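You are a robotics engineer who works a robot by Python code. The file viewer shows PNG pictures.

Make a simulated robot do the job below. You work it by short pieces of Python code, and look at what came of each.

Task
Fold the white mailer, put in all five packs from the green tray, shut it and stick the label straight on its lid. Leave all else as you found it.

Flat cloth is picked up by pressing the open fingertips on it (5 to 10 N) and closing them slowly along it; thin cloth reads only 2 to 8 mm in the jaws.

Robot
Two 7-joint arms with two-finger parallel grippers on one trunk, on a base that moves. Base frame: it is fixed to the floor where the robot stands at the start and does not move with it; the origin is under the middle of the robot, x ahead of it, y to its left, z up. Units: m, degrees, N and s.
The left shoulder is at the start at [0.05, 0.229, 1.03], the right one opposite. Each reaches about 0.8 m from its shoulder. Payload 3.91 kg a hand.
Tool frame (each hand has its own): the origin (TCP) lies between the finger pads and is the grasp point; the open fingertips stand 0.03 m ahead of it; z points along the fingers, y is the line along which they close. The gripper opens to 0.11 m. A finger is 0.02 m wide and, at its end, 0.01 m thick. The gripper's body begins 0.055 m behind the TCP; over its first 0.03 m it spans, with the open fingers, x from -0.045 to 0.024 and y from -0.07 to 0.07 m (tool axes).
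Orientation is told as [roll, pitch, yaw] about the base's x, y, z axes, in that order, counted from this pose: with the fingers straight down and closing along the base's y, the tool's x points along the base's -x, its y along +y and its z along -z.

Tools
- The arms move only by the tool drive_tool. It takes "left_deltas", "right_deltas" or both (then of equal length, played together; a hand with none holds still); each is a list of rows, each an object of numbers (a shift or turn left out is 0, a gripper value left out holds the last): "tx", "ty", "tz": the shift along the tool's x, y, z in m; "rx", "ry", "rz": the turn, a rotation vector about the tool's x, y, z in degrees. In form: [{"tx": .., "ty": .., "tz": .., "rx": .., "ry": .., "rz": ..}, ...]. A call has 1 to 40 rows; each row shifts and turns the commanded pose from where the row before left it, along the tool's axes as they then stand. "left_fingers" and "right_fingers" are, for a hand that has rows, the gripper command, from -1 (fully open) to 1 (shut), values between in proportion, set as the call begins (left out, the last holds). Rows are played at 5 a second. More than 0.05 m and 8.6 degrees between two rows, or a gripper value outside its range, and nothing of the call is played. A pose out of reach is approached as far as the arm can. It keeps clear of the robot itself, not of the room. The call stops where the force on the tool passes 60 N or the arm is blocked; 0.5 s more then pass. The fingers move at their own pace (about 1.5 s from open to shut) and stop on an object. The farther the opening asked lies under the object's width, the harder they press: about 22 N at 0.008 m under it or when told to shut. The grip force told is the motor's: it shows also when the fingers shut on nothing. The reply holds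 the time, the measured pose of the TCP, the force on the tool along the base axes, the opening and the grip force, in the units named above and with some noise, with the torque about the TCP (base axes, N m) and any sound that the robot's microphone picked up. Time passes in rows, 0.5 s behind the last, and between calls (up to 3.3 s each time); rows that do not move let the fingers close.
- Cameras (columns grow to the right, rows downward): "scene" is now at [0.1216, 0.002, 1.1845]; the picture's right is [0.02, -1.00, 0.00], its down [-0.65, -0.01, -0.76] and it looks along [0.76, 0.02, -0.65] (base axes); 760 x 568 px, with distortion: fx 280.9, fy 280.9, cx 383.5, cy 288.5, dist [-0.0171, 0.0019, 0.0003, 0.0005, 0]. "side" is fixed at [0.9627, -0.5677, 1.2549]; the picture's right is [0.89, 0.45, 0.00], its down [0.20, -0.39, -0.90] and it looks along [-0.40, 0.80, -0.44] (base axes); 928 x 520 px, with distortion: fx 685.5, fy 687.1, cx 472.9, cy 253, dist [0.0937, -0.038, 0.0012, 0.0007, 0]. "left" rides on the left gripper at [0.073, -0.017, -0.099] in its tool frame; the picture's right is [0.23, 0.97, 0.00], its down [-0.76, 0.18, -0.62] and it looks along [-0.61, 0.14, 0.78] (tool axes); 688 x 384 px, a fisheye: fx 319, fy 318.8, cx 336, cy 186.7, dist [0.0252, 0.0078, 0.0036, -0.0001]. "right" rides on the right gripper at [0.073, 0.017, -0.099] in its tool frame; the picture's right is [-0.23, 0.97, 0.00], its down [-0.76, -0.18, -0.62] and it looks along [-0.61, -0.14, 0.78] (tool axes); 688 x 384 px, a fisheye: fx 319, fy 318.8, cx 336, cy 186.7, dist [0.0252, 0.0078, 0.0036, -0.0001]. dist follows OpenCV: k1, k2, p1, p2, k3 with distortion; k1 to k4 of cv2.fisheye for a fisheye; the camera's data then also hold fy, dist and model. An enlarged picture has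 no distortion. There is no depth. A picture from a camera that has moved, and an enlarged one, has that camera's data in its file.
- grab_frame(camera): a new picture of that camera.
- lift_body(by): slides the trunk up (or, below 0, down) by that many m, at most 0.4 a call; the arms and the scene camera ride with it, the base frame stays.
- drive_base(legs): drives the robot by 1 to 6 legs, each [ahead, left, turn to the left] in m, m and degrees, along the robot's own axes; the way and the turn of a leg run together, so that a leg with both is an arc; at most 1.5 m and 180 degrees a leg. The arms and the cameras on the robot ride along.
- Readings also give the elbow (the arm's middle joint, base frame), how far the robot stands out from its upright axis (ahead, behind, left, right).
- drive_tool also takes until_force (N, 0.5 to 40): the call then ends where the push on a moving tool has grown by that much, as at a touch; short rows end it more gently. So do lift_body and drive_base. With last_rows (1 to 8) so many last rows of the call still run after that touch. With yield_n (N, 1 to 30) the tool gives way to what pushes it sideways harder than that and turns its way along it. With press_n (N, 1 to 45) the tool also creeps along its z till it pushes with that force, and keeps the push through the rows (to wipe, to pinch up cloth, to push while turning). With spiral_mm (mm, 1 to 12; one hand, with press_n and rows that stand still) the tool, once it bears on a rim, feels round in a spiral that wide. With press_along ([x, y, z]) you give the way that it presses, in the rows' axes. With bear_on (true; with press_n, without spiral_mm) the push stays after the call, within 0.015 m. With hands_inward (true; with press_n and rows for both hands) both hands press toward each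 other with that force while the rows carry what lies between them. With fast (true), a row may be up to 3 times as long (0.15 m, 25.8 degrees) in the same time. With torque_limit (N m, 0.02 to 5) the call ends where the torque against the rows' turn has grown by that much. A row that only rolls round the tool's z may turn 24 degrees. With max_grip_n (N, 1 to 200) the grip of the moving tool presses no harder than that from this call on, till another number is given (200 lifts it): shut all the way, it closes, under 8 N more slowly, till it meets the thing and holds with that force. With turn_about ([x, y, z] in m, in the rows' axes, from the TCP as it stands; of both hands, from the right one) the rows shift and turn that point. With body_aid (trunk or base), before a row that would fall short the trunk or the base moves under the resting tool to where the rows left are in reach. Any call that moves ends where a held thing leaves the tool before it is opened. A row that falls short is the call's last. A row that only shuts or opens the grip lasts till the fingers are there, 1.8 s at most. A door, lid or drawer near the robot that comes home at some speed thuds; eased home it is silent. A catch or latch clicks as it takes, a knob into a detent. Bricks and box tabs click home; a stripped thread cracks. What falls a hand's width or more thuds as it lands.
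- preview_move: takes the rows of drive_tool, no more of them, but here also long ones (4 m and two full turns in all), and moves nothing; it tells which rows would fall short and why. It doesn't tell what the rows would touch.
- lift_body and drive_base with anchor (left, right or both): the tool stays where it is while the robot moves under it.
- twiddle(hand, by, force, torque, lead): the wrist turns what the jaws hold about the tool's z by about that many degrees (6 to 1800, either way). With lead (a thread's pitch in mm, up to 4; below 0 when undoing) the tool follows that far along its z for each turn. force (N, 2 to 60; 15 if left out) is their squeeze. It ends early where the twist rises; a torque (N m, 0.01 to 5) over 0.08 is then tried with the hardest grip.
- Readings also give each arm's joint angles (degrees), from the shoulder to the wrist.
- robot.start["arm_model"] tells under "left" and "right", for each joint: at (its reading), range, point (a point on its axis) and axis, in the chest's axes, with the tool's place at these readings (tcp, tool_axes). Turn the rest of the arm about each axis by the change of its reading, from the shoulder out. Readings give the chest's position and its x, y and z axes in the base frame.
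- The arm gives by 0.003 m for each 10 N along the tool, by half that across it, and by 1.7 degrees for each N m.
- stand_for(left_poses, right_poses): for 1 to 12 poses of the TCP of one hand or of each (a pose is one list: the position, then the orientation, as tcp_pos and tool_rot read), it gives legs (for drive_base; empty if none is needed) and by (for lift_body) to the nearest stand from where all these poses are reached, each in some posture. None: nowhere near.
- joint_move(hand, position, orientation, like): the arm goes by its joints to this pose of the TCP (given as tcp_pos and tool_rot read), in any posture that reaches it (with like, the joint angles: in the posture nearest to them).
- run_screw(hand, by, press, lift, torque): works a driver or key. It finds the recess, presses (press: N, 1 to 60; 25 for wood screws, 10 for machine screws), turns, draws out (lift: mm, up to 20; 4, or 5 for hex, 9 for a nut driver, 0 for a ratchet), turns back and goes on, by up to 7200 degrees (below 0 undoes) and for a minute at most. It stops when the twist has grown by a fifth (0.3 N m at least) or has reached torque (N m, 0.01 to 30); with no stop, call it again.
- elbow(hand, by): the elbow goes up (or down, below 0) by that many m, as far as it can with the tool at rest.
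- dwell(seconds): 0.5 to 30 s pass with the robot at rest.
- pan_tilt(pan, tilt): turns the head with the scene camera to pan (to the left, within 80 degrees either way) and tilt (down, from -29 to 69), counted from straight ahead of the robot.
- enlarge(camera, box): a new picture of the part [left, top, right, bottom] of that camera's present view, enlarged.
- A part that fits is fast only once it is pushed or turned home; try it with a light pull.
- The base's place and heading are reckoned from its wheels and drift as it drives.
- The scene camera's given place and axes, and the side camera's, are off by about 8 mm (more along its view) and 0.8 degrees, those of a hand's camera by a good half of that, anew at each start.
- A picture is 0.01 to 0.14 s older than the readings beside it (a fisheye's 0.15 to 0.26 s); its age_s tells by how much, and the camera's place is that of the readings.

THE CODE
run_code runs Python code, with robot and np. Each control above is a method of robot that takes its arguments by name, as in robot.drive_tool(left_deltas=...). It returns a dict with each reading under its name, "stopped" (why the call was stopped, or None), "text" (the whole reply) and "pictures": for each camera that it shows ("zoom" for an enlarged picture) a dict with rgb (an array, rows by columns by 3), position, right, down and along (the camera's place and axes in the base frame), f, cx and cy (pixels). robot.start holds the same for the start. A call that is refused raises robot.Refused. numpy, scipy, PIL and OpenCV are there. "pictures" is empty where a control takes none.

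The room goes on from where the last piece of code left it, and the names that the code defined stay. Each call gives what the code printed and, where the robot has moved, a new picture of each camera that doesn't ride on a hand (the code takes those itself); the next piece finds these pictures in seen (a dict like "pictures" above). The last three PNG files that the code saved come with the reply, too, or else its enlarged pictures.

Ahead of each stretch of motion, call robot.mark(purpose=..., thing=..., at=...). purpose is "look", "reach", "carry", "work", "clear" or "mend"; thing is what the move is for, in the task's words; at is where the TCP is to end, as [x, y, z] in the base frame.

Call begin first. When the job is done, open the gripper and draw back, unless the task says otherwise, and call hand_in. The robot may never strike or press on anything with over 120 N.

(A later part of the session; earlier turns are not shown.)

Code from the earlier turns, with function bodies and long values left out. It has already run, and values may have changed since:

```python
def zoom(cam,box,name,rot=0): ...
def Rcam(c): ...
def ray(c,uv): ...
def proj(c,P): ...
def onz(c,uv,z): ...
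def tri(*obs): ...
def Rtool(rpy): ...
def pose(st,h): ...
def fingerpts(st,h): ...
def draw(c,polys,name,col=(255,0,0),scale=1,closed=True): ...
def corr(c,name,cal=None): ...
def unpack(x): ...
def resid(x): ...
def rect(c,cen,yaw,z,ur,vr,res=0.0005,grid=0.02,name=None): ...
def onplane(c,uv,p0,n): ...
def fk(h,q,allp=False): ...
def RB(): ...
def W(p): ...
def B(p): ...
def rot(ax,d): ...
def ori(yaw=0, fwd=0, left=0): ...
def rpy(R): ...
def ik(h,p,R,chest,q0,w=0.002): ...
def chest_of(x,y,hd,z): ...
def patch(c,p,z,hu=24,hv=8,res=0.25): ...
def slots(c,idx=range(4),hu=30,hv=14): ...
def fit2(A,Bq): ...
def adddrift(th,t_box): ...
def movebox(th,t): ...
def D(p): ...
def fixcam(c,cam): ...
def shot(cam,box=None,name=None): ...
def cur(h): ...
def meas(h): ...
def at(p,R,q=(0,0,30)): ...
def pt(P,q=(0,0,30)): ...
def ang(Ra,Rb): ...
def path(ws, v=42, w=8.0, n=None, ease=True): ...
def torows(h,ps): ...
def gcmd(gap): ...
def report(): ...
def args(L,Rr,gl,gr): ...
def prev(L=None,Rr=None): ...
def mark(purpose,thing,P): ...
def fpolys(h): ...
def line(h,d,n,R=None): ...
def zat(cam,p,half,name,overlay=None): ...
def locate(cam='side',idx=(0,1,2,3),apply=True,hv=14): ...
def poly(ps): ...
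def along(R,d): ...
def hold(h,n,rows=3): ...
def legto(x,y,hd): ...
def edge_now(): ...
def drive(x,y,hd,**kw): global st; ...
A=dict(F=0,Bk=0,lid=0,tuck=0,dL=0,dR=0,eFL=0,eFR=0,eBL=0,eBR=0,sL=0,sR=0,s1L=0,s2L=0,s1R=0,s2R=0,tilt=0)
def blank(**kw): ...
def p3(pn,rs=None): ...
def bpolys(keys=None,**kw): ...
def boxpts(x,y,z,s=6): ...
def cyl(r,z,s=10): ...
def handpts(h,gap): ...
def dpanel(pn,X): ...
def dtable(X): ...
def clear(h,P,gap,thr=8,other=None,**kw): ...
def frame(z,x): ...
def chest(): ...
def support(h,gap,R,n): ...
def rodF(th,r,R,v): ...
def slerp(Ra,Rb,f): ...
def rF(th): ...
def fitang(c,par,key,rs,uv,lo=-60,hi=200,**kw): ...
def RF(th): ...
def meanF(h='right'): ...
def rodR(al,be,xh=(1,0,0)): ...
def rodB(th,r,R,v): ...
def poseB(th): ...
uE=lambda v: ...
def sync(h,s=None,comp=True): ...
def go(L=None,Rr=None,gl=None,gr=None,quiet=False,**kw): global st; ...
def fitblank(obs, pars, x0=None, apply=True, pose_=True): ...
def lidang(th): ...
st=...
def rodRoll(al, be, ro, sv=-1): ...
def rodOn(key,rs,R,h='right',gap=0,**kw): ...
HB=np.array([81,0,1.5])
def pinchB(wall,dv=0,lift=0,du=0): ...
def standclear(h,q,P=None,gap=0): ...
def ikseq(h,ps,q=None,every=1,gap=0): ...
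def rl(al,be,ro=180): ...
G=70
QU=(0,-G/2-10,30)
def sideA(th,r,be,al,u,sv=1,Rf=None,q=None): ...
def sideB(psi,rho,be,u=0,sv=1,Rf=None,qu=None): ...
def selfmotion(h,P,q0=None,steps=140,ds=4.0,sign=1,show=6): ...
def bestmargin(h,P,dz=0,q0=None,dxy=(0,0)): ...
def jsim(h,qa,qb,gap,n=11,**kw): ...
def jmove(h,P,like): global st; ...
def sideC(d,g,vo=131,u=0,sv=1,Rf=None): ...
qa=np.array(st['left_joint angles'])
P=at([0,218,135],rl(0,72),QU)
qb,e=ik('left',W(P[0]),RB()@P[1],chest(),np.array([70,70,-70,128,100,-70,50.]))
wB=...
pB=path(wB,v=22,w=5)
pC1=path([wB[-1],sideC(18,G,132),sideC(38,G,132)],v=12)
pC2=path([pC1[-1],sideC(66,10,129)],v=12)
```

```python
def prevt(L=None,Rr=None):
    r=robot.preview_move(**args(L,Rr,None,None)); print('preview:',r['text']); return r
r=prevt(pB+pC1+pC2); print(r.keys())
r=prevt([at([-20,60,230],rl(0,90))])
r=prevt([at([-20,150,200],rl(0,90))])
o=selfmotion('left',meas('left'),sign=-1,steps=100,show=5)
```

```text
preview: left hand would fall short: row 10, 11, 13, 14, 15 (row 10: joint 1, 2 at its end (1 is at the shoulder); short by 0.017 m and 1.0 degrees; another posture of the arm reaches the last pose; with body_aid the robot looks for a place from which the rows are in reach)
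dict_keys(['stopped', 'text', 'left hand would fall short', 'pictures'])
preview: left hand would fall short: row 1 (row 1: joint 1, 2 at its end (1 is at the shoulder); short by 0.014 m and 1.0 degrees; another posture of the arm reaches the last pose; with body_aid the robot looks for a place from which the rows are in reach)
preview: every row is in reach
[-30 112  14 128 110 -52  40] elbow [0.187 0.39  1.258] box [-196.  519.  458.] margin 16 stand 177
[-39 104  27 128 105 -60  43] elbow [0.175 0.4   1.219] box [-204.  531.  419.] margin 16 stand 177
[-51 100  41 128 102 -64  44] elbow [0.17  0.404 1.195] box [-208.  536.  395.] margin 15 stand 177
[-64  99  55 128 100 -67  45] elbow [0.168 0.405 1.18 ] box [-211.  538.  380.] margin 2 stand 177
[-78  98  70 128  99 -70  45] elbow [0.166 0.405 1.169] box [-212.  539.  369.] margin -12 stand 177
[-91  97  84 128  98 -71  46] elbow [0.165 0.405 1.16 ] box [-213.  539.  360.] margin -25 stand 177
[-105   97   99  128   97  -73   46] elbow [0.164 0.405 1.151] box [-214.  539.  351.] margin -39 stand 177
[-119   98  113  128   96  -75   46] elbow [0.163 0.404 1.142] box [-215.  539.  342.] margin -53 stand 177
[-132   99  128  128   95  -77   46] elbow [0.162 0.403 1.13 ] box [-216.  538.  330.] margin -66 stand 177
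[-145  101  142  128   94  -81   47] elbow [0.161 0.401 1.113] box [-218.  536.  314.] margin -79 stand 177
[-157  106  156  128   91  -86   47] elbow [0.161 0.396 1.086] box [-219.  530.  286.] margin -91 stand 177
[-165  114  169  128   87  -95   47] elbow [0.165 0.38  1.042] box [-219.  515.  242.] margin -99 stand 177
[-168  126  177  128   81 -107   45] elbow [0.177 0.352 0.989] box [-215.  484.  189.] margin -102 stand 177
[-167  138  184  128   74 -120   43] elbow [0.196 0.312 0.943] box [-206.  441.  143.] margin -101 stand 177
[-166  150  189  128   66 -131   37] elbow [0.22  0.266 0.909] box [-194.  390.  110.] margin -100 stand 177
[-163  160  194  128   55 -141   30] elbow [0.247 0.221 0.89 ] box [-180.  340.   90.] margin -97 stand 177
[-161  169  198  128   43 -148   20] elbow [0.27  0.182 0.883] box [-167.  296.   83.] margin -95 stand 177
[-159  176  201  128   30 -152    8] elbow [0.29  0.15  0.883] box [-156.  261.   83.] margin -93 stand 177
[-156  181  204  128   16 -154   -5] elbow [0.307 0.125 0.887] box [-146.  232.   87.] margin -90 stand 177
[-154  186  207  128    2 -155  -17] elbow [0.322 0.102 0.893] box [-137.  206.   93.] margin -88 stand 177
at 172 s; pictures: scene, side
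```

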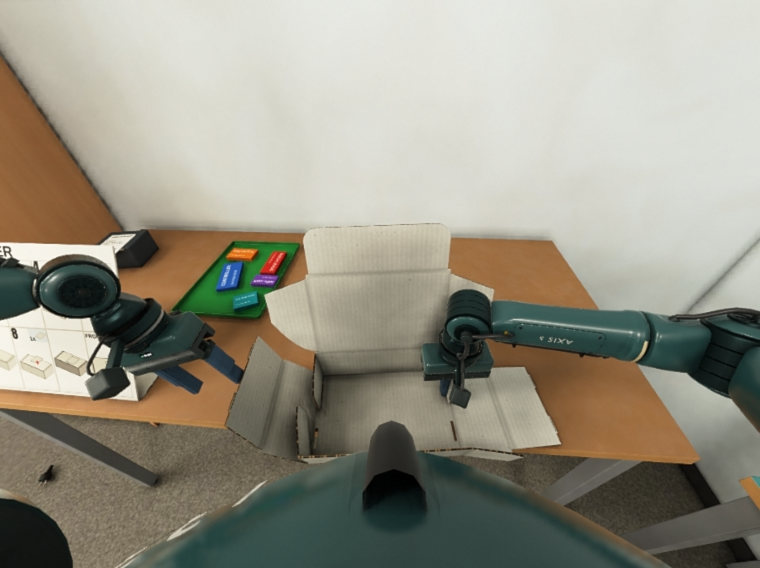

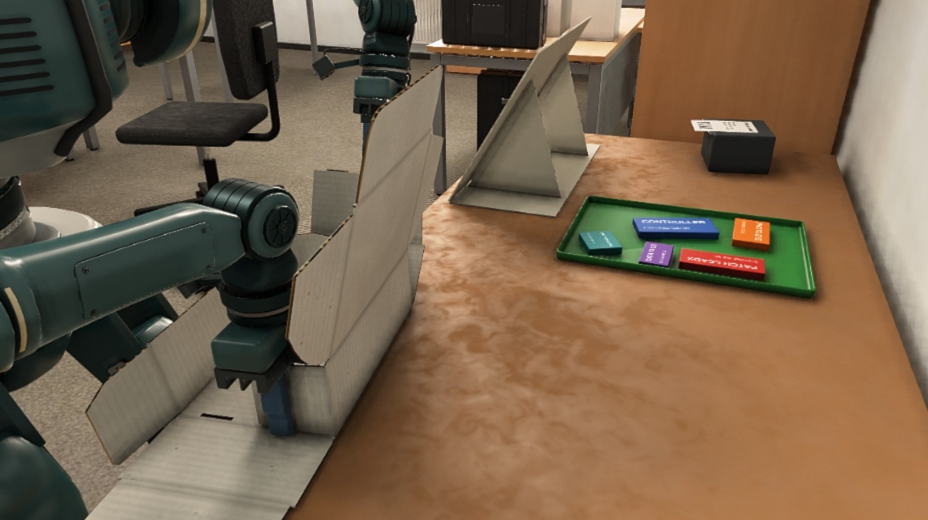

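```python
qa=np.array(st['left_joint angles'])
Pl=at([-10,255,190],rl(0,80)); qa2,e=ik('left',W(Pl[0]),RB()@Pl[1],chest(),qa); print(np.round(qa2))
Pt=at([-20,55,205],rl(0,90))
for q0 in ([80,45,-85,125,85,-80,90],[50,45,-50,125,70,-100,90],[110,45,-115,125,100,-70,90]):
    qb,e=ik('left',W(Pt[0]),RB()@Pt[1],chest(),np.array(q0,float)); print(np.round(qb),e)
    jsim('left',qa,qb,G,sL=45,s1L=20,s2L=7,n=9)
```

```text
[-19. 119.  18. 132. 116. -62.  48.]
[ 95.  28. -82. 122.  99. -96.  98.] 1.4195620227168842e-05
0.0 tip [  1. 261. 122.] elbow [-196.  518.  458.] stand 162 ['f-/inL 5']
0.1 tip [  1. 280. 129.] elbow [-237.  539.  419.] stand 154 ['f-/inL 21']
0.2 tip [  1. 268. 130.] elbow [-252.  546.  366.] stand 161 ['f-/inL 14']
0.4 tip [  2. 231. 134.] elbow [-237.  540.  313.] stand 159 ['f-/inL 6']
0.5 tip [  3. 180. 145.] elbow [-197.  521.  275.] stand 171 ['f+/inL 0']
0.6 tip [ -3. 127. 162.] elbow [-140.  491.  261.] stand 186 []
0.8 tip [-13.  85. 179.] elbow [-79. 451. 277.] stand 178 []
0.9 tip [-22.  60. 193.] elbow [-29. 404. 322.] stand 165 []
1.0 tip [-20.  55. 205.] elbow [ -0. 353. 389.] stand 190 []
[  75.   23.  -63.  122.   90. -115.   99.] 2.4821793180568577e-05
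0.0 tip [  1. 261. 122.] elbow [-196.  518.  458.] stand 162 ['f-/inL 5']
0.1 tip [ -4. 283. 125.] elbow [-235.  539.  415.] stand 154 ['f-/inL 24']
0.2 tip [-10. 277. 121.] elbow [-252.  546.  359.] stand 160 ['f-/inL 20']
0.4 tip [-12. 248. 119.] elbow [-242.  538.  301.] stand 157 ['f-/inL 0']
0.5 tip [-12. 205. 123.] elbow [-207.  517.  254.] stand 166 ['f-/inL 23', 'f+/inL 23']
0.6 tip [-13. 156. 136.] elbow [-155.  482.  226.] stand 182 ['f+/inL 0']
0.8 tip [-16. 112. 156.] elbow [-95. 438. 225.] stand 170 []
0.9 tip [-19.  78. 179.] elbow [-39. 385. 250.] stand 149 []
1.0 tip [-20.  55. 205.] elbow [  3. 327. 298.] stand 165 []
[ 117.   27. -105.  122.  110.  -76.   92.] 1.0362573545921467e-05
0.0 tip [  1. 261. 122.] elbow [-196.  518.  458.] stand 162 ['f-/inL 5']
0.1 tip [  7. 275. 134.] elbow [-240.  539.  419.] stand 154 ['f-/inL 18']
0.2 tip [ 12. 252. 140.] elbow [-252.  546.  365.] stand 162 ['f-/inL 16']
0.4 tip [ 16. 202. 153.] elbow [-229.  538.  314.] stand 161 ['f+/inL 9']
0.5 tip [ 14. 138. 174.] elbow [-179.  518.  285.] stand 176 ['f+/inL 20']
0.6 tip [ -2.  79. 195.] elbow [-116.  486.  290.] stand 191 []
0.8 tip [-23.  41. 206.] elbow [-59. 445. 332.] stand 188 []
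0.9 tip [-34.  32. 205.] elbow [-25. 398. 403.] stand 201 []
1.0 tip [-20.  55. 205.] elbow [-26. 349. 489.] stand 270 []
at 172 s; pictures: none, as the robot has not moved
```

```python
Pm=at([-15,240,112],rl(2,42),QU)
pm=path([cur('left'),Pm],v=30,w=7); ikseq('left',pm,gap=G); print([clear('left',p,G,sL=45,s1L=20,s2L=7) for p in pm])
mark('mend','left arm posture for the inner wall',Pm)
go(pm,None); print(st['left_elbow'])
```

```text
0 [-29 108  12 127 110 -52  37] 0.0 stand 158
1 [-27 100  10 126 111 -54  31] 0.0 stand 147
2 [-27  88  11 123 110 -59  27] 0.0 stand 136
3 [-30  81  14 121 112 -62  21] 0.0 stand 126
4 [-31  75  14 118 115 -64  14] 0.0 stand 114
5 [-31  73  14 116 117 -65  11] 0.0 stand 108
least to the stand 108
[['f-/inL 7'], [], [], [], [], []]
t 173.9 stopped: None
left tcp [-16.  294.1  98.2] tip [-15.2 271.7  78.2] err [ 0.8  1.7 -0.4] 0.4 F [-0.4  0.3  0.6] M [0.   0.01 0.04] gap 0.0702 grip 0.1 q [-29  70  15 116 115 -68  12]
right tcp [  29.2 -122.5   34.3] tip [  29.7 -122.4    4.3] err [1.2 0.5 5.1] 0.7 F [-2.2 -1.1 19.9] M [-0.12 -0.14 -0.09] gap 0.0024 grip 22.1 q [  66   37  -88  111 -113   85 -108]
   | right_still pressing with: 20
   | left joints allow a turn about the tool's z of: [190.0, -170.0]
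   | stops so far: 1, the hardest at 79 N
[0.0808, 0.3763, 1.0634]
at 174 s; pictures: scene, side
```

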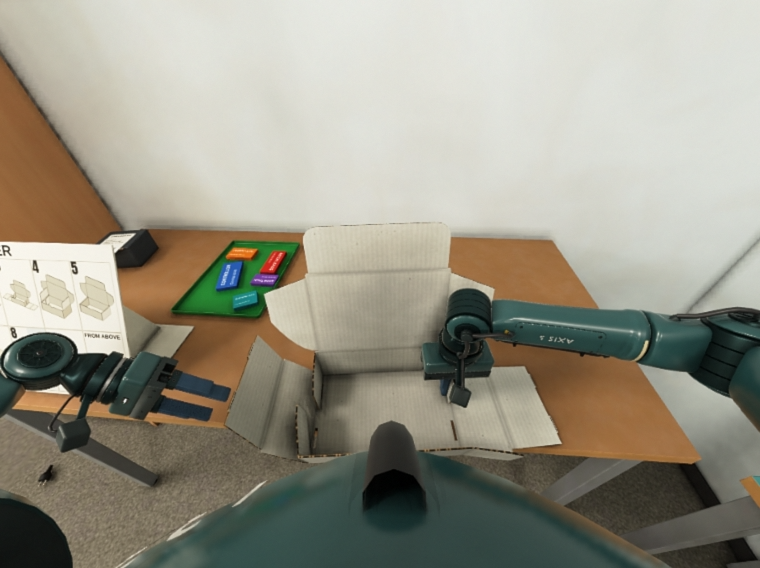

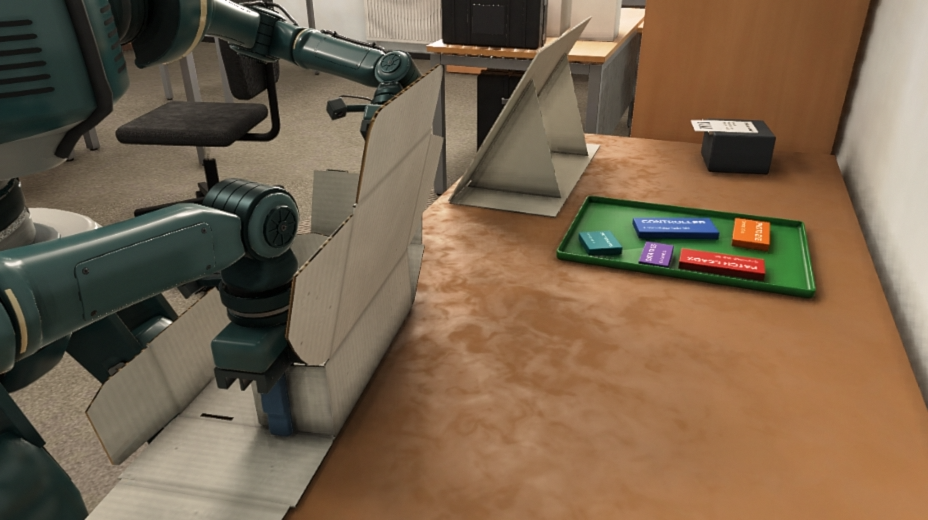

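```python
o=selfmotion('left',meas('left'),sign=-1,steps=25,show=3)
wB=[cur('left'),at([-8,205,128],rl(1,58),QU),at([0,168,146],rl(0,68),QU),at([0,129,156.5],rl(0,74),QU)]+[sideB(*k) for k in [(22,72,79),(45,72,84),(68,72,89),(90,72,90)]]
pB=path(wB,v=22,w=6); pC1=path([wB[-1],sideC(18,G,132),sideC(38,G,132)],v=12); pC2=path([pC1[-1],sideC(66,10,129)],v=12)
for i in (6,12,18): print(np.round(o[i][0]),o[i][1]); ikseq('left',pB+pC1+pC2,q=o[i][0],every=3,gap=G)
```

```text
[-28  70  14 116 115 -68  12] elbow [0.08  0.377 1.064] box [-303.  533.  264.] margin 28 stand 107
[-24  64  14 116 110 -74  15] elbow [0.076 0.363 1.031] box [-310.  520.  232.] margin 28 stand 107
[-20  57  16 116 105 -81  17] elbow [0.077 0.345 0.999] box [-313.  502.  199.] margin 28 stand 107
[-16  50  18 116 100 -89  19] elbow [0.083 0.324 0.968] box [-313.  481.  168.] margin 26 stand 107
[-13  43  20 116  96 -96  20] elbow [0.093 0.301 0.94 ] box [-309.  456.  140.] margin 19 stand 107
[  -9   36   23  116   91 -104   20] elbow [0.108 0.276 0.915] box [-301.  428.  115.] margin 11 stand 107
[  -6   29   26  116   87 -111   20] elbow [0.126 0.25  0.894] box [-289.  398.   94.] margin 4 stand 107
[  -2   23   29  116   82 -119   19] elbow [0.148 0.224 0.879] box [-275.  367.   79.] margin -4 stand 107
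[   2   17   32  116   76 -126   18] elbow [0.172 0.199 0.868] box [-258.  337.   68.] margin -11 stand 107
[-20.  57.  16. 116. 105. -81.  17.] [0.0771 0.345  0.9989]
0 [-19  59  14 118 102 -81  21] 0.0 stand 116
3 [  6  64  -5 128  91 -87  43] 0.0 stand 166
6 [  32   51  -24  131   83 -105   62] 0.0 stand 198
9 [  47   38  -42  129   75 -115   76] 0.0 stand 157
12 [  52   31  -59  124   67 -114   82] 0.0 stand 151
15 [  50   31  -61  122   63 -111   80] 0.0 stand 152
18 [  48   32  -63  121   60 -108   79] 0.0 stand 154
21 [  45   36  -64  121   58 -105   76] 0.0 stand 157
23 [  44   38  -64  121   57 -103   74] 0.0 stand 160
least to the stand 116
[-13.  43.  20. 116.  96. -96.  20.] [0.093  0.3007 0.9396]
0 [-12  44  19 118  94 -96  24] 0.0 stand 116
3 [   5   50    3  128   85 -101   43] 0.0 stand 166
6 [  28   43  -17  131   78 -113   60] 0.0 stand 192
9 [  47   38  -42  129   75 -115   76] 0.0 stand 157
12 [  52   31  -59  124   67 -114   82] 0.0 stand 151
15 [  50   31  -61  122   63 -111   80] 0.0 stand 152
18 [  48   32  -63  121   60 -108   79] 0.0 stand 154
21 [  45   36  -64  121   58 -105   76] 0.0 stand 157
23 [  44   38  -64  121   57 -103   74] 0.0 stand 160
least to the stand 116
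[  -6.   29.   26.  116.   87. -111.   20.] [0.1261 0.2498 0.8943]
0 [  -5   30   24  118   85 -112   23] 0.0 stand 116
3 [   7   36    9  128   77 -115   41] 0.0 stand 166
6 [  27   42  -15  131   78 -115   60] 0.0 stand 192
9 [  47   38  -42  129   75 -115   76] 0.0 stand 157
12 [  52   31  -59  124   67 -114   82] 0.0 stand 151
15 [  50   31  -61  122   63 -111   80] 0.0 stand 152
18 [  48   32  -63  121   60 -108   79] 0.0 stand 154
21 [  45   36  -64  121   58 -105   76] 0.0 stand 157
23 [  44   38  -64  121   57 -103   74] 0.0 stand 160
least to the stand 116
at 174 s; pictures: none, as the robot has not moved
```

```python
mark('mend','left arm posture for the inner wall',cur('left'))
st=robot.elbow(hand='left',by=-0.075); report(); print(st['left_elbow'])
pB1=path([cur('left')]+wB[1:4],v=22,w=6)
q=ikseq('left',pB1,every=2,gap=G)
if q[1]<75 and q[0]>10:
    mark('work','left side wall of the mailer',pB1[-1]); go(pB1,None)
    pB2=path([cur('left')]+wB[4:],v=16,w=5); ikseq('left',pB2+pC1+pC2,every=3,gap=G)
    cS=zat('scene',[0,130,90],100,'z1.png',bpolys(sL=85,s1L=12,eFL=88))
```

```text
t 174.8 stopped: None
left tcp [-16.1 293.8  98.5] tip [-15.3 271.4  78.5] err [ 0.7  1.4 -0.1] 0.3 F [-0.1  1.2 -0.2] M [-0.02  0.   -0.02] gap 0.0702 grip 0.0 q [-20  56  16 116 104 -82  17]
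right tcp [  29.2 -122.5   34.3] tip [  29.7 -122.4    4.3] err [1.2 0.5 5.1] 0.7 F [-2.5 -0.4 19.2] M [-0.09 -0.18 -0.1 ] gap 0.0024 grip 22.2 q [  66   37  -88  111 -114   85 -108]
   | right_still pressing with: 20
   | stops so far: 1, the hardest at 79 N
[0.0811, 0.3412, 0.996]
0 [-19  58  15 118 102 -82  21] 0.0 stand 115
2 [ -8  63   6 124  95 -82  34] 0.0 stand 144
4 [ 12  61  -9 128  88 -91  47] 0.0 stand 177
6 [  28   53  -21  131   83 -102   58] 0.0 stand 201
8 [  36   47  -28  131   80 -109   66] 0.0 stand 190
least to the stand 115
t 177.1 stopped: None
left tcp [ -0.1 182.6 173.9] tip [ -0.  174.3 145.1] err [-0.1  2.   1. ] 0.3 F [ 0.4 -0.8 -0.6] M [ 0.01 -0.   -0.03] gap 0.0697 grip 0.1 q [  41   52  -34  131   83 -102   67]
right tcp [  29.2 -122.5   34.3] tip [  29.7 -122.4    4.3] err [1.2 0.5 5.1] 0.7 F [-1.7 -2.2 19.6] M [-0.03 -0.19 -0.09] gap 0.0024 grip 21.8 q [  66   37  -88  111 -114   85 -108]
   | right_still pressing with: 20
   | left joints allow a turn about the tool's z of: [240.0, -100.0]
   | stops so far: 1, the hardest at 79 N
0 [  42   50  -36  131   82 -104   69] 0.0 stand 190
3 [  50   38  -47  129   75 -113   78] 0.0 stand 157
6 [  52   31  -57  124   68 -115   81] 0.0 stand 152
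9 [  50   31  -60  123   64 -113   80] 0.0 stand 154
12 [  47   32  -62  121   59 -109   78] 0.0 stand 156
15 [  45   34  -63  121   58 -106   76] 0.0 stand 158
18 [  43   38  -63  121   56 -103   74] 0.0 stand 162
least to the stand 152
at 177 s; pictures: scene, side, z1.png
```

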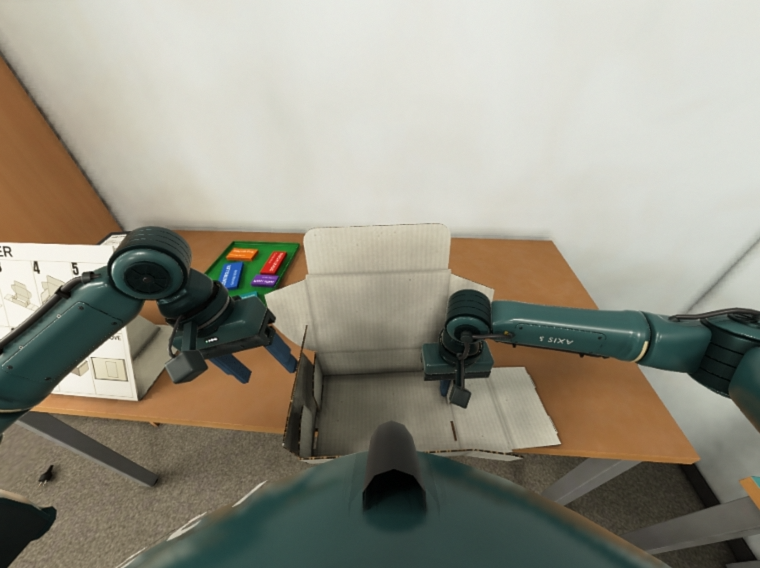

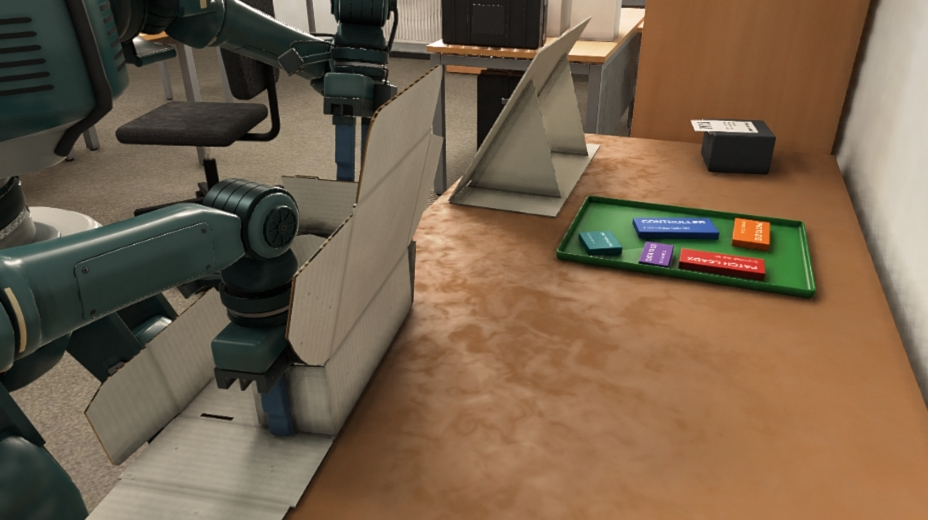

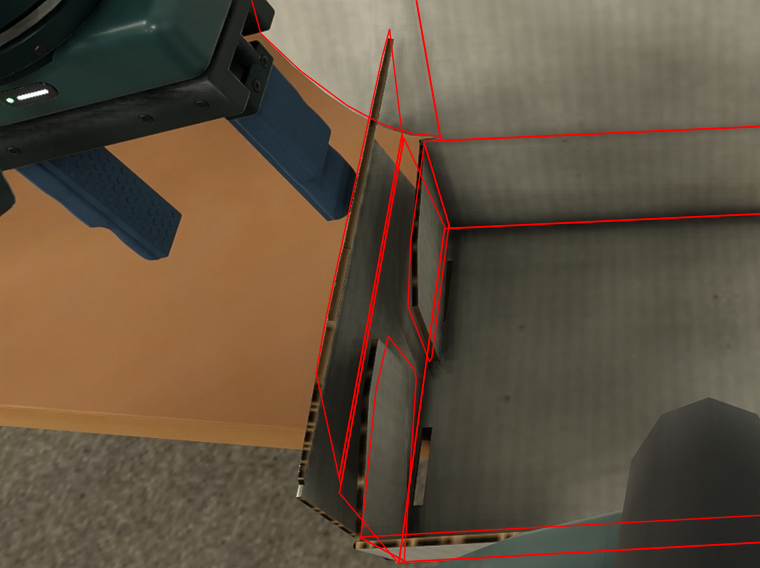

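```python
A['F']=77
mark('work','left inner wall of the mailer',pB2[-1]); go(pB2,None)
kw=dict(sL=90,s1L=50,s2L=40)
cS=zat('scene',[-10,100,70],100,'z1.png',bpolys(**kw))
cD=zat('side',[20,100,70],110,'z2.png',bpolys(**kw))
cL=shot('left',None,None); draw(cL,bpolys(**kw),'z3.png',scale=1.5);
```

```text
t 179.3 stopped: None
left tcp [ -0.5  98.5 117.8] tip [-0.4 98.4 87.8] err [-0.5  1.5  1.3] 0.3 F [-0.7  1.5  4.5] M [-0.08  0.03 -0.02] gap 0.0696 grip 0.1 q [  65   36  -75  124   73 -100   86]
right tcp [  29.2 -122.5   34.2] tip [  29.7 -122.4    4.2] err [1.2 0.5 5. ] 0.7 F [-0.7 -0.7 17.6] M [-0.08 -0.14 -0.08] gap 0.0024 grip 22.3 q [  66   37  -88  111 -114   85 -108]
   | right_still pressing with: 20
   | left joints allow a turn about the tool's z of: [260.0, -90.0]
   | stops so far: 1, the hardest at 79 N
at 179 s; pictures: scene, side, z1.png, z2.png, z3.png
```

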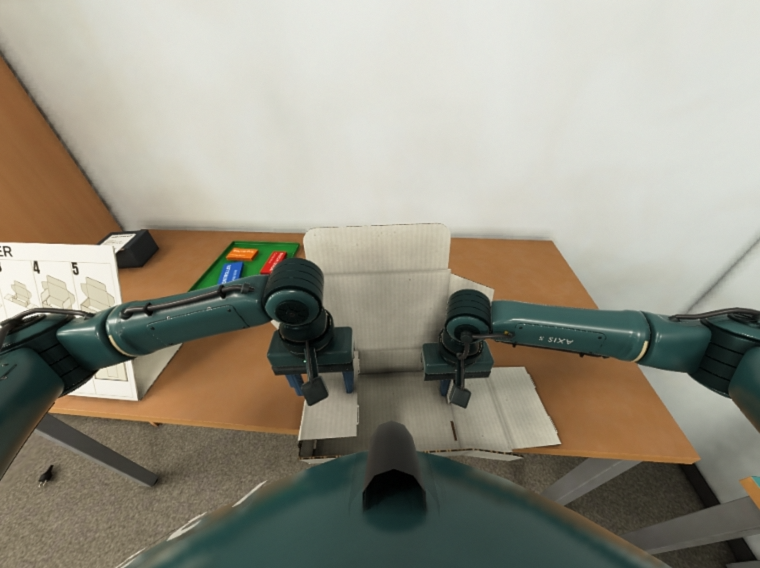

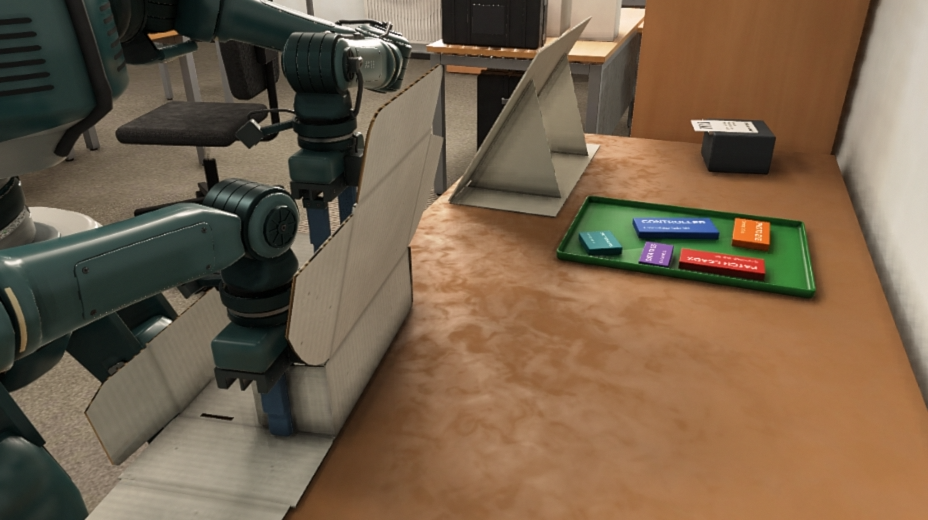

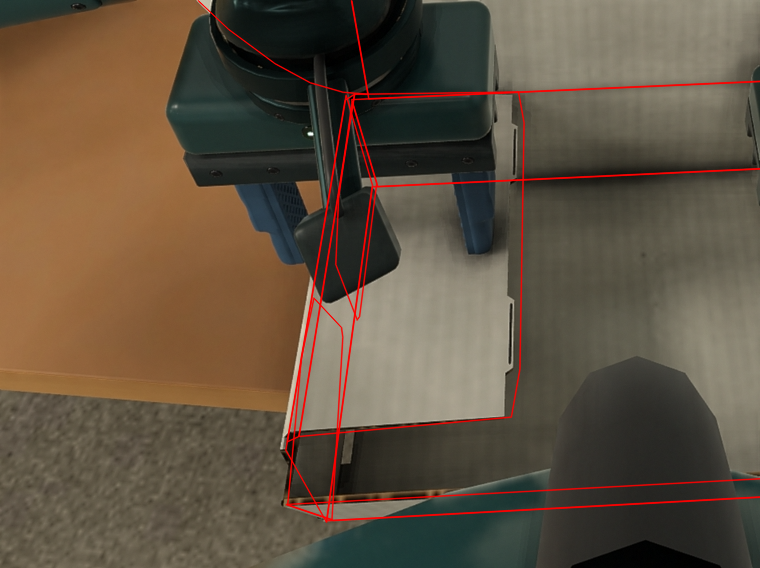

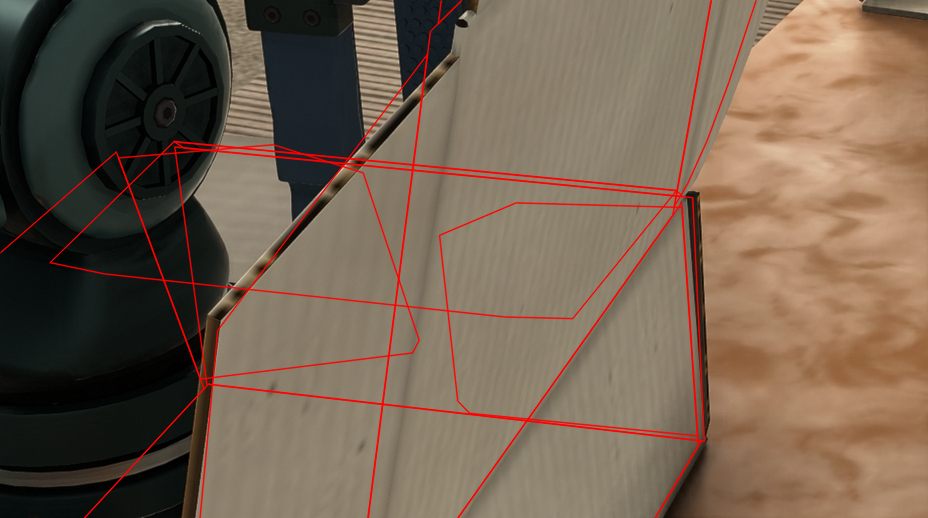

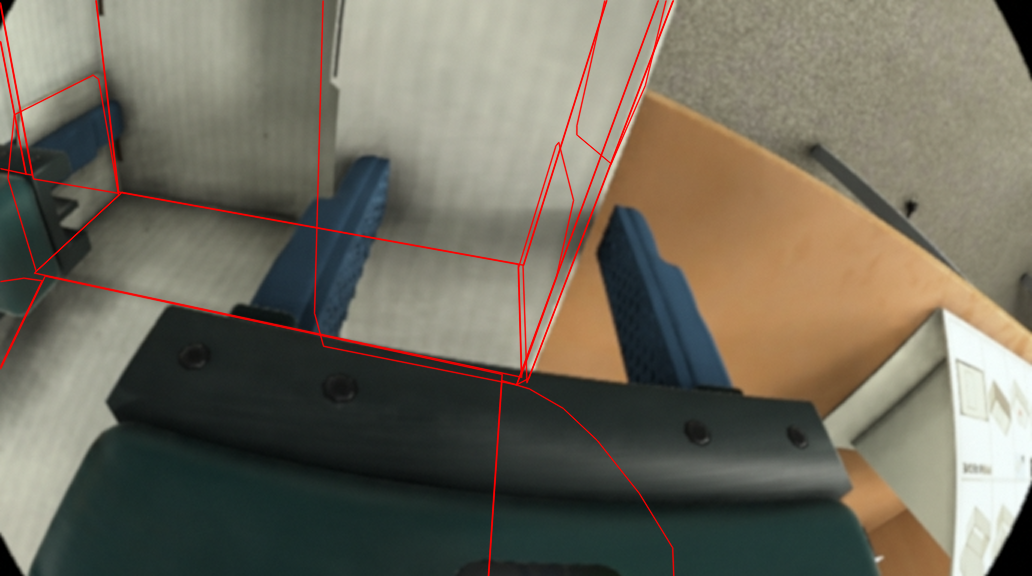

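```python
pC1=path([cur('left'),sideC(10,G,133),sideC(24,G,133),sideC(38,G,132)],v=9)
mark('work','left inner wall of the mailer',pC1[-1]); go(pC1,None,until_force=14)
kw=dict(sL=90,s1L=70,s2L=55)
cS=zat('scene',[-20,100,60],100,'z1.png',bpolys(**kw))
cD=zat('side',[20,100,70],110,'z2.png',bpolys(**kw))
cL=shot('left',None,None); draw(cL,bpolys(**kw),'z3.png',scale=1.5);
```

```text
t 181.0 stopped: stopped in row 4 (left hand): the force on the tool changed by as much as was asked; the commanded pose now lies on the row's line, as far along as the tool got
left tcp [  1.2  97.9 102.4] tip [ 1.2 97.4 72.4] err [ 1.2  0.9 26.4] 0.8 F [0.  1.3 3.5] M [-0.13  0.01 -0.02] gap 0.0698 grip 0.1 q [ 64  37 -76 123  71 -98  85]
right tcp [  29.3 -122.6   34.4] tip [  29.7 -122.6    4.4] err [1.2 0.4 5.2] 0.8 F [-0.8 -1.8 19.7] M [-0.08 -0.02 -0.06] gap 0.0024 grip 22.1 q [  66   37  -88  111 -113   85 -108]
   | right_still pressing with: 20
   | left joints allow a turn about the tool's z of: [260.0, -90.0]
   | stops so far: 1, the hardest at 79 N
   | stopped in row 4 (left hand): the force on the tool changed by as much as was asked; the commanded pose now lies on the row's line, as far along as the tool got
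at 181 s; pictures: scene, side, z1.png, z2.png, z3.png
```

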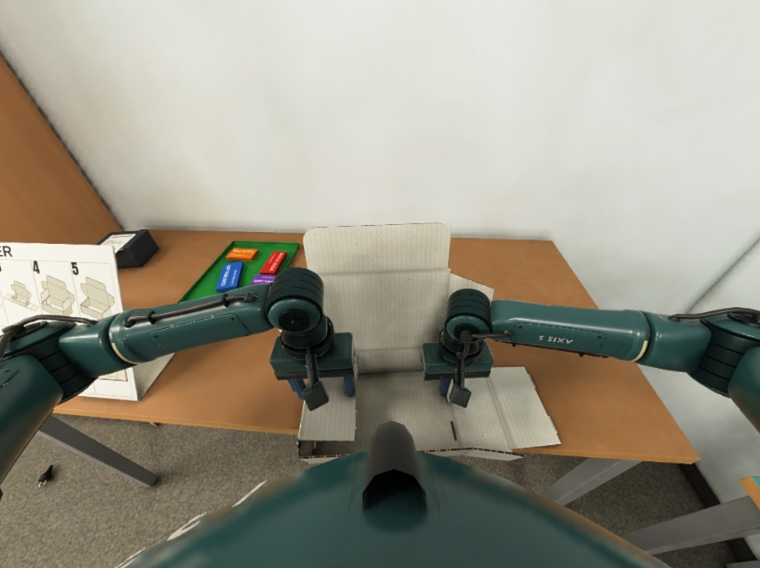

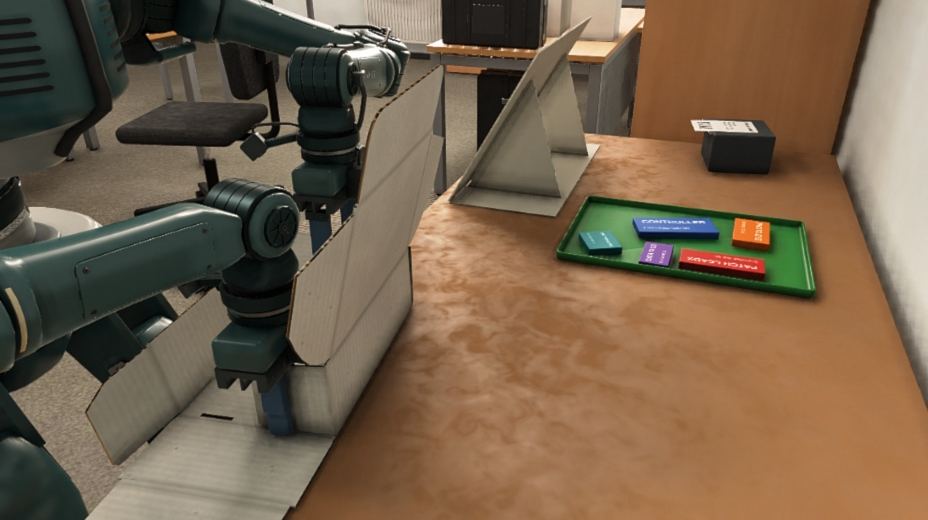

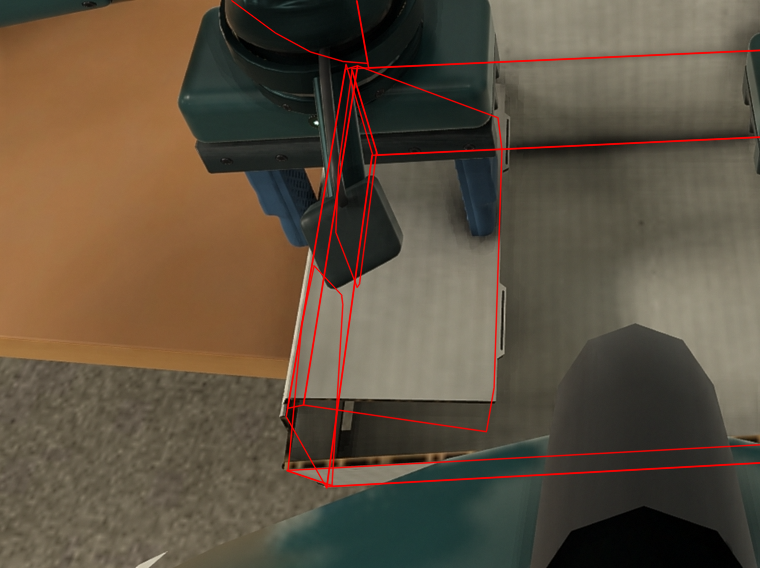

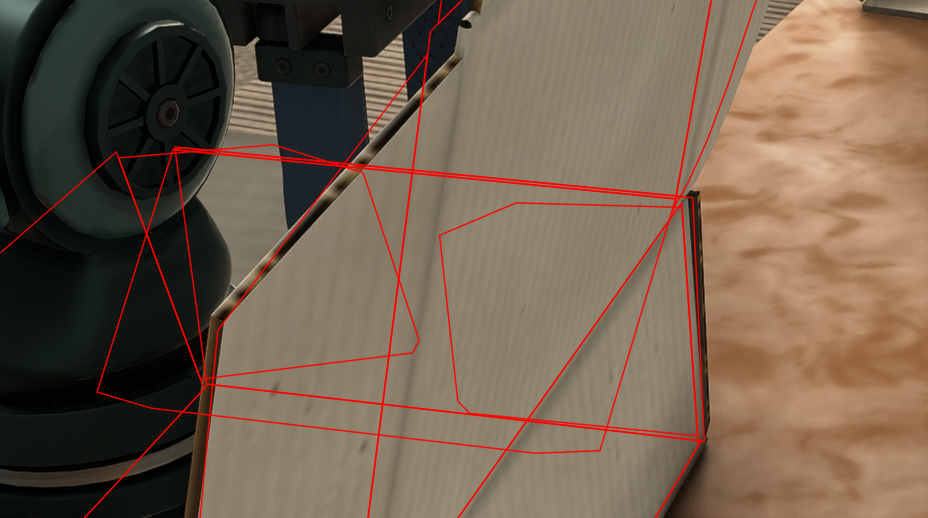

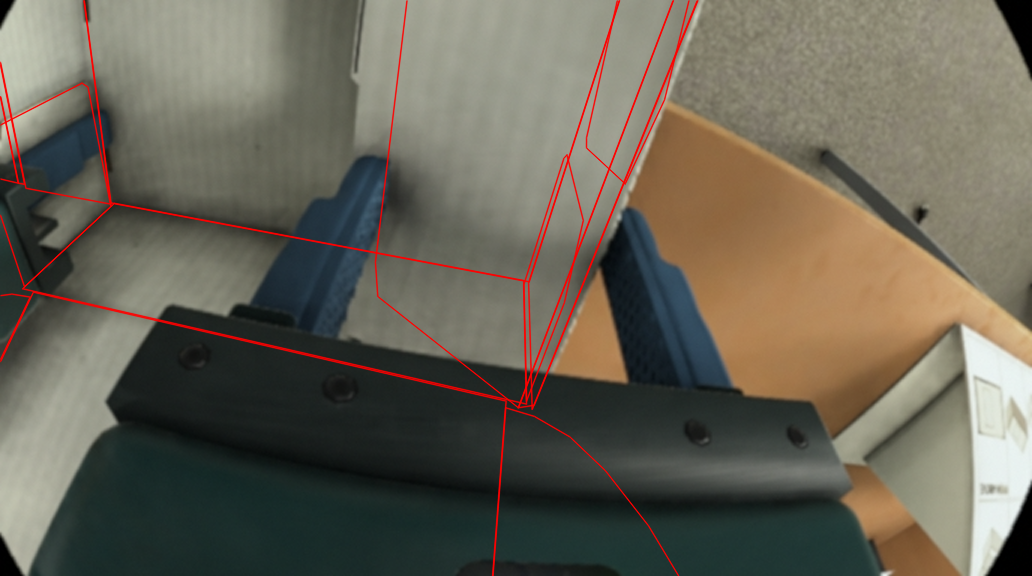

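```python
cS=zat('scene',[-80,122,80],40,'z1.png')
cD=zat('side',[80,122,84],50,'z2.png')
cL=shot('left',[380,0,560,200],'z3.png')
```

```text
at 181 s; pictures: z1.png, z2.png, z3.png
```

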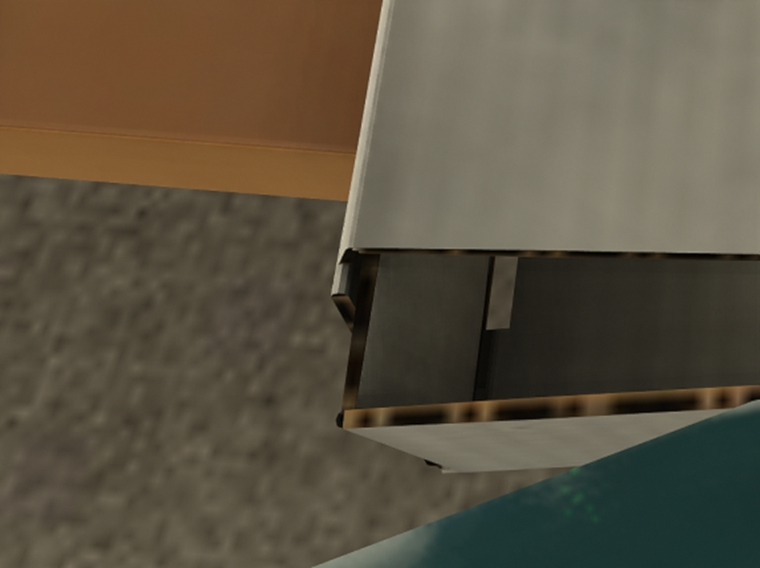

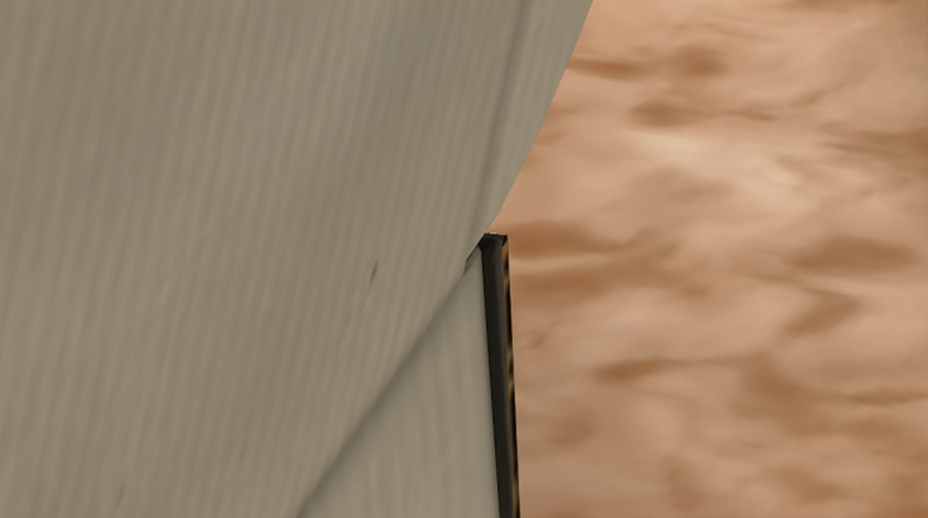

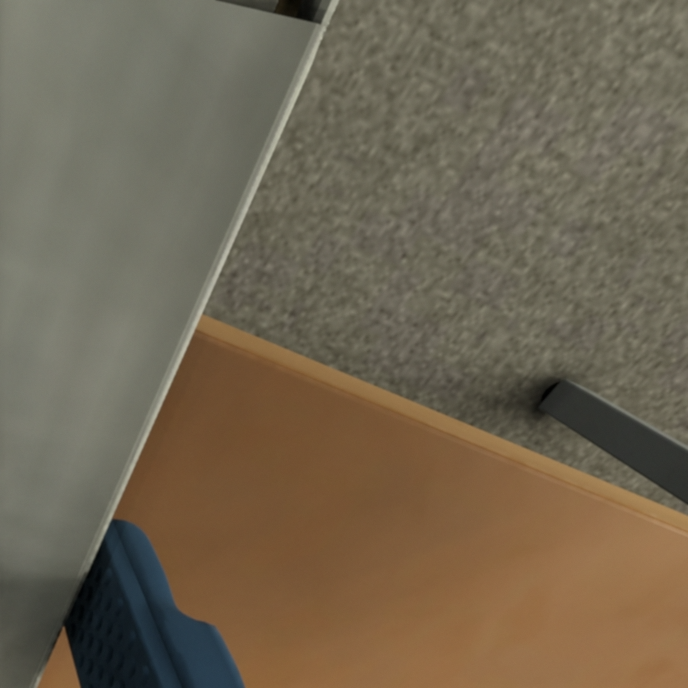

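```python
P0=meas('right'); Rt=rot('v',2.6); Pn=(HB+Rt@(P0[0]-HB),Rt@P0[1]); print(HB,np.round(Pn[0]-P0[0],1),np.round(Pn[0]-cur('right')[0],1))
mark('work','back wall of the mailer',Pn)
go(None,path([cur('right'),Pn],n=3,ease=False))
cD=zat('side',[80,-124,45],85,'z1.png',bpolys(['Bk','base','lid']))
cE=zat('side',[80,124,45],85,'z2.png',bpolys(['Bk','base','lid']))
```

```text
[81.   0.   1.5] [1.5 0.  2.3] [2.8 0.4 7.5]
t 181.9 stopped: None
left tcp [  2.1  98.4 101. ] tip [ 2.1 98.1 71. ] err [ 1.   0.8 -0.3] 0.6 F [0.3 0.2 2.6] M [-0.04  0.03 -0.04] gap 0.0697 grip 0.1 q [ 64  37 -76 123  71 -98  85]
right tcp [  30.3 -123.3   36.4] tip [  29.2 -123.3    6.4] err [-0.5 -0.7 -0.3] 0.5 F [-4.3 -1.1 10.3] M [-0.13 -0.38 -0.05] gap 0.0024 grip 22.4 q [  66   36  -87  109 -110   86 -110]
   | right joints allow a turn about the tool's z of: [300.0, -60.0]
   | stops so far: 1, the hardest at 79 N
at 182 s; pictures: scene, side, z1.png, z2.png
```

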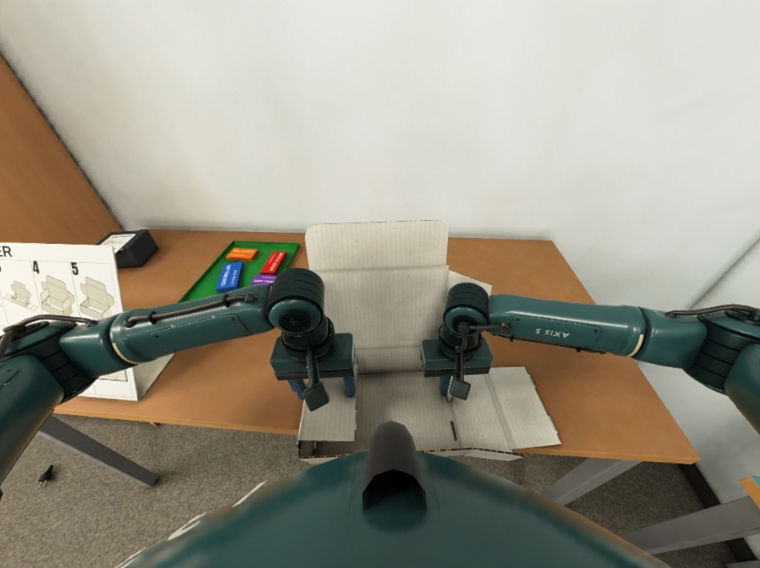

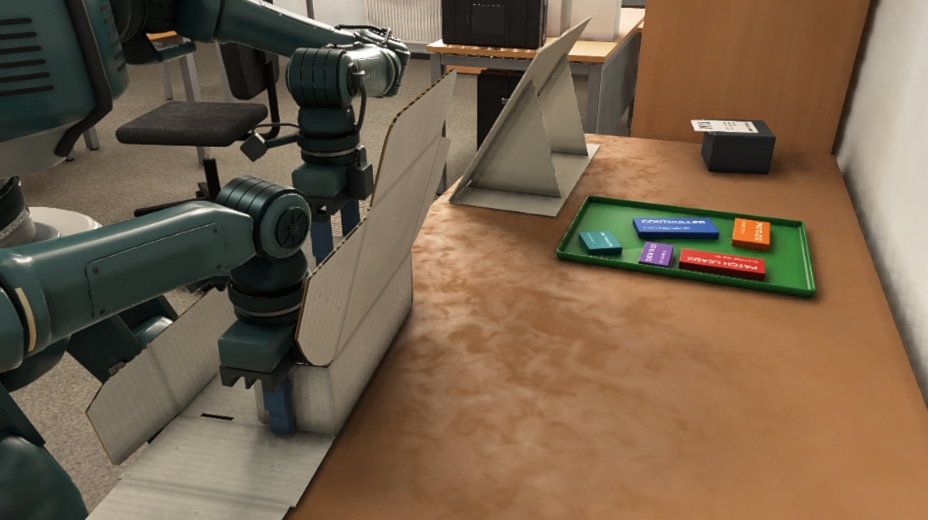

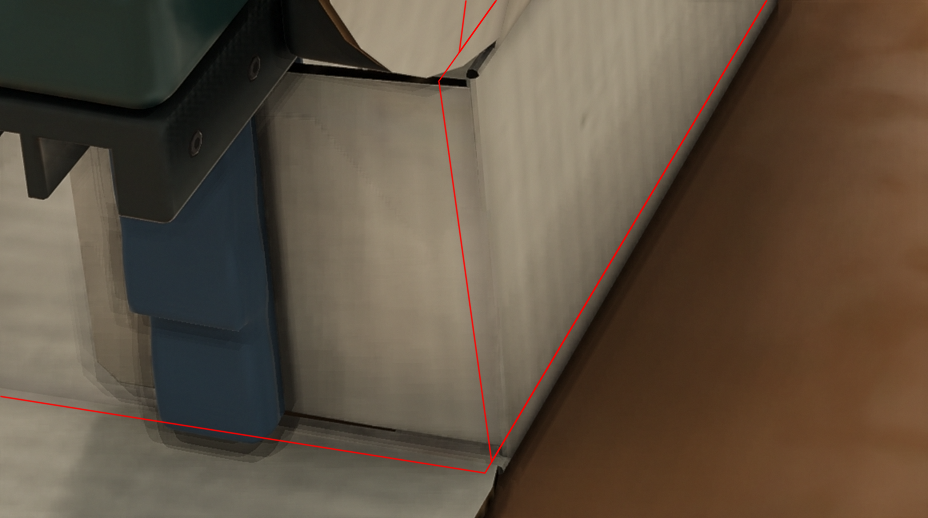

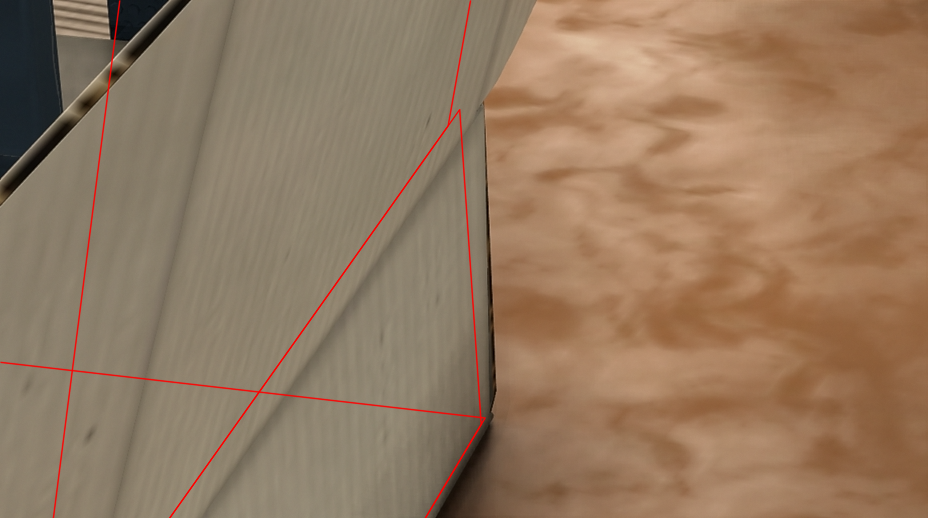

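```python
A['Bk']=88.3
pC1=path([cur('left'),sideC(24,G,133),sideC(38,G,132)],v=9)
mark('work','left inner wall of the mailer',pC1[-1]); go(pC1,None,until_force=13)
kw=dict(sL=90,s1L=50,s2L=75)
cS=zat('scene',[-20,100,60],100,'z1.png',bpolys(**kw))
cS2=zat('scene',[-80,122,80],40,'z2.png')
cL=shot('left',None,None); draw(cL,bpolys(**kw),'z3.png',scale=1.5);
```

```text
t 183.4 stopped: stopped in row 4 (left hand): the force on the tool changed by as much as was asked; the commanded pose now lies on the row's line, as far along as the tool got
left tcp [ 1.7 97.3 92.1] tip [ 1.7 96.7 62.1] err [ 1.7  0.3 16.1] 1.1 F [2.  0.6 3.7] M [-0.13 -0.04  0.02] gap 0.0698 grip 0.0 q [ 62  37 -76 123  69 -97  84]
right tcp [  30.7 -123.4   36.3] tip [  29.6 -123.4    6.3] err [-0.1 -0.8 -0.4] 0.6 F [-1.5  0.6  1.8] M [-0.01 -0.03  0.02] gap 0.0024 grip 21.7 q [  66   36  -87  109 -110   86 -110]
   | left joints allow a turn about the tool's z of: [260.0, -90.0]
   | stops so far: 1, the hardest at 79 N
   | stopped in row 4 (left hand): the force on the tool changed by as much as was asked; the commanded pose now lies on the row's line, as far along as the tool got
at 183 s; pictures: scene, side, z1.png, z2.png, z3.png
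```

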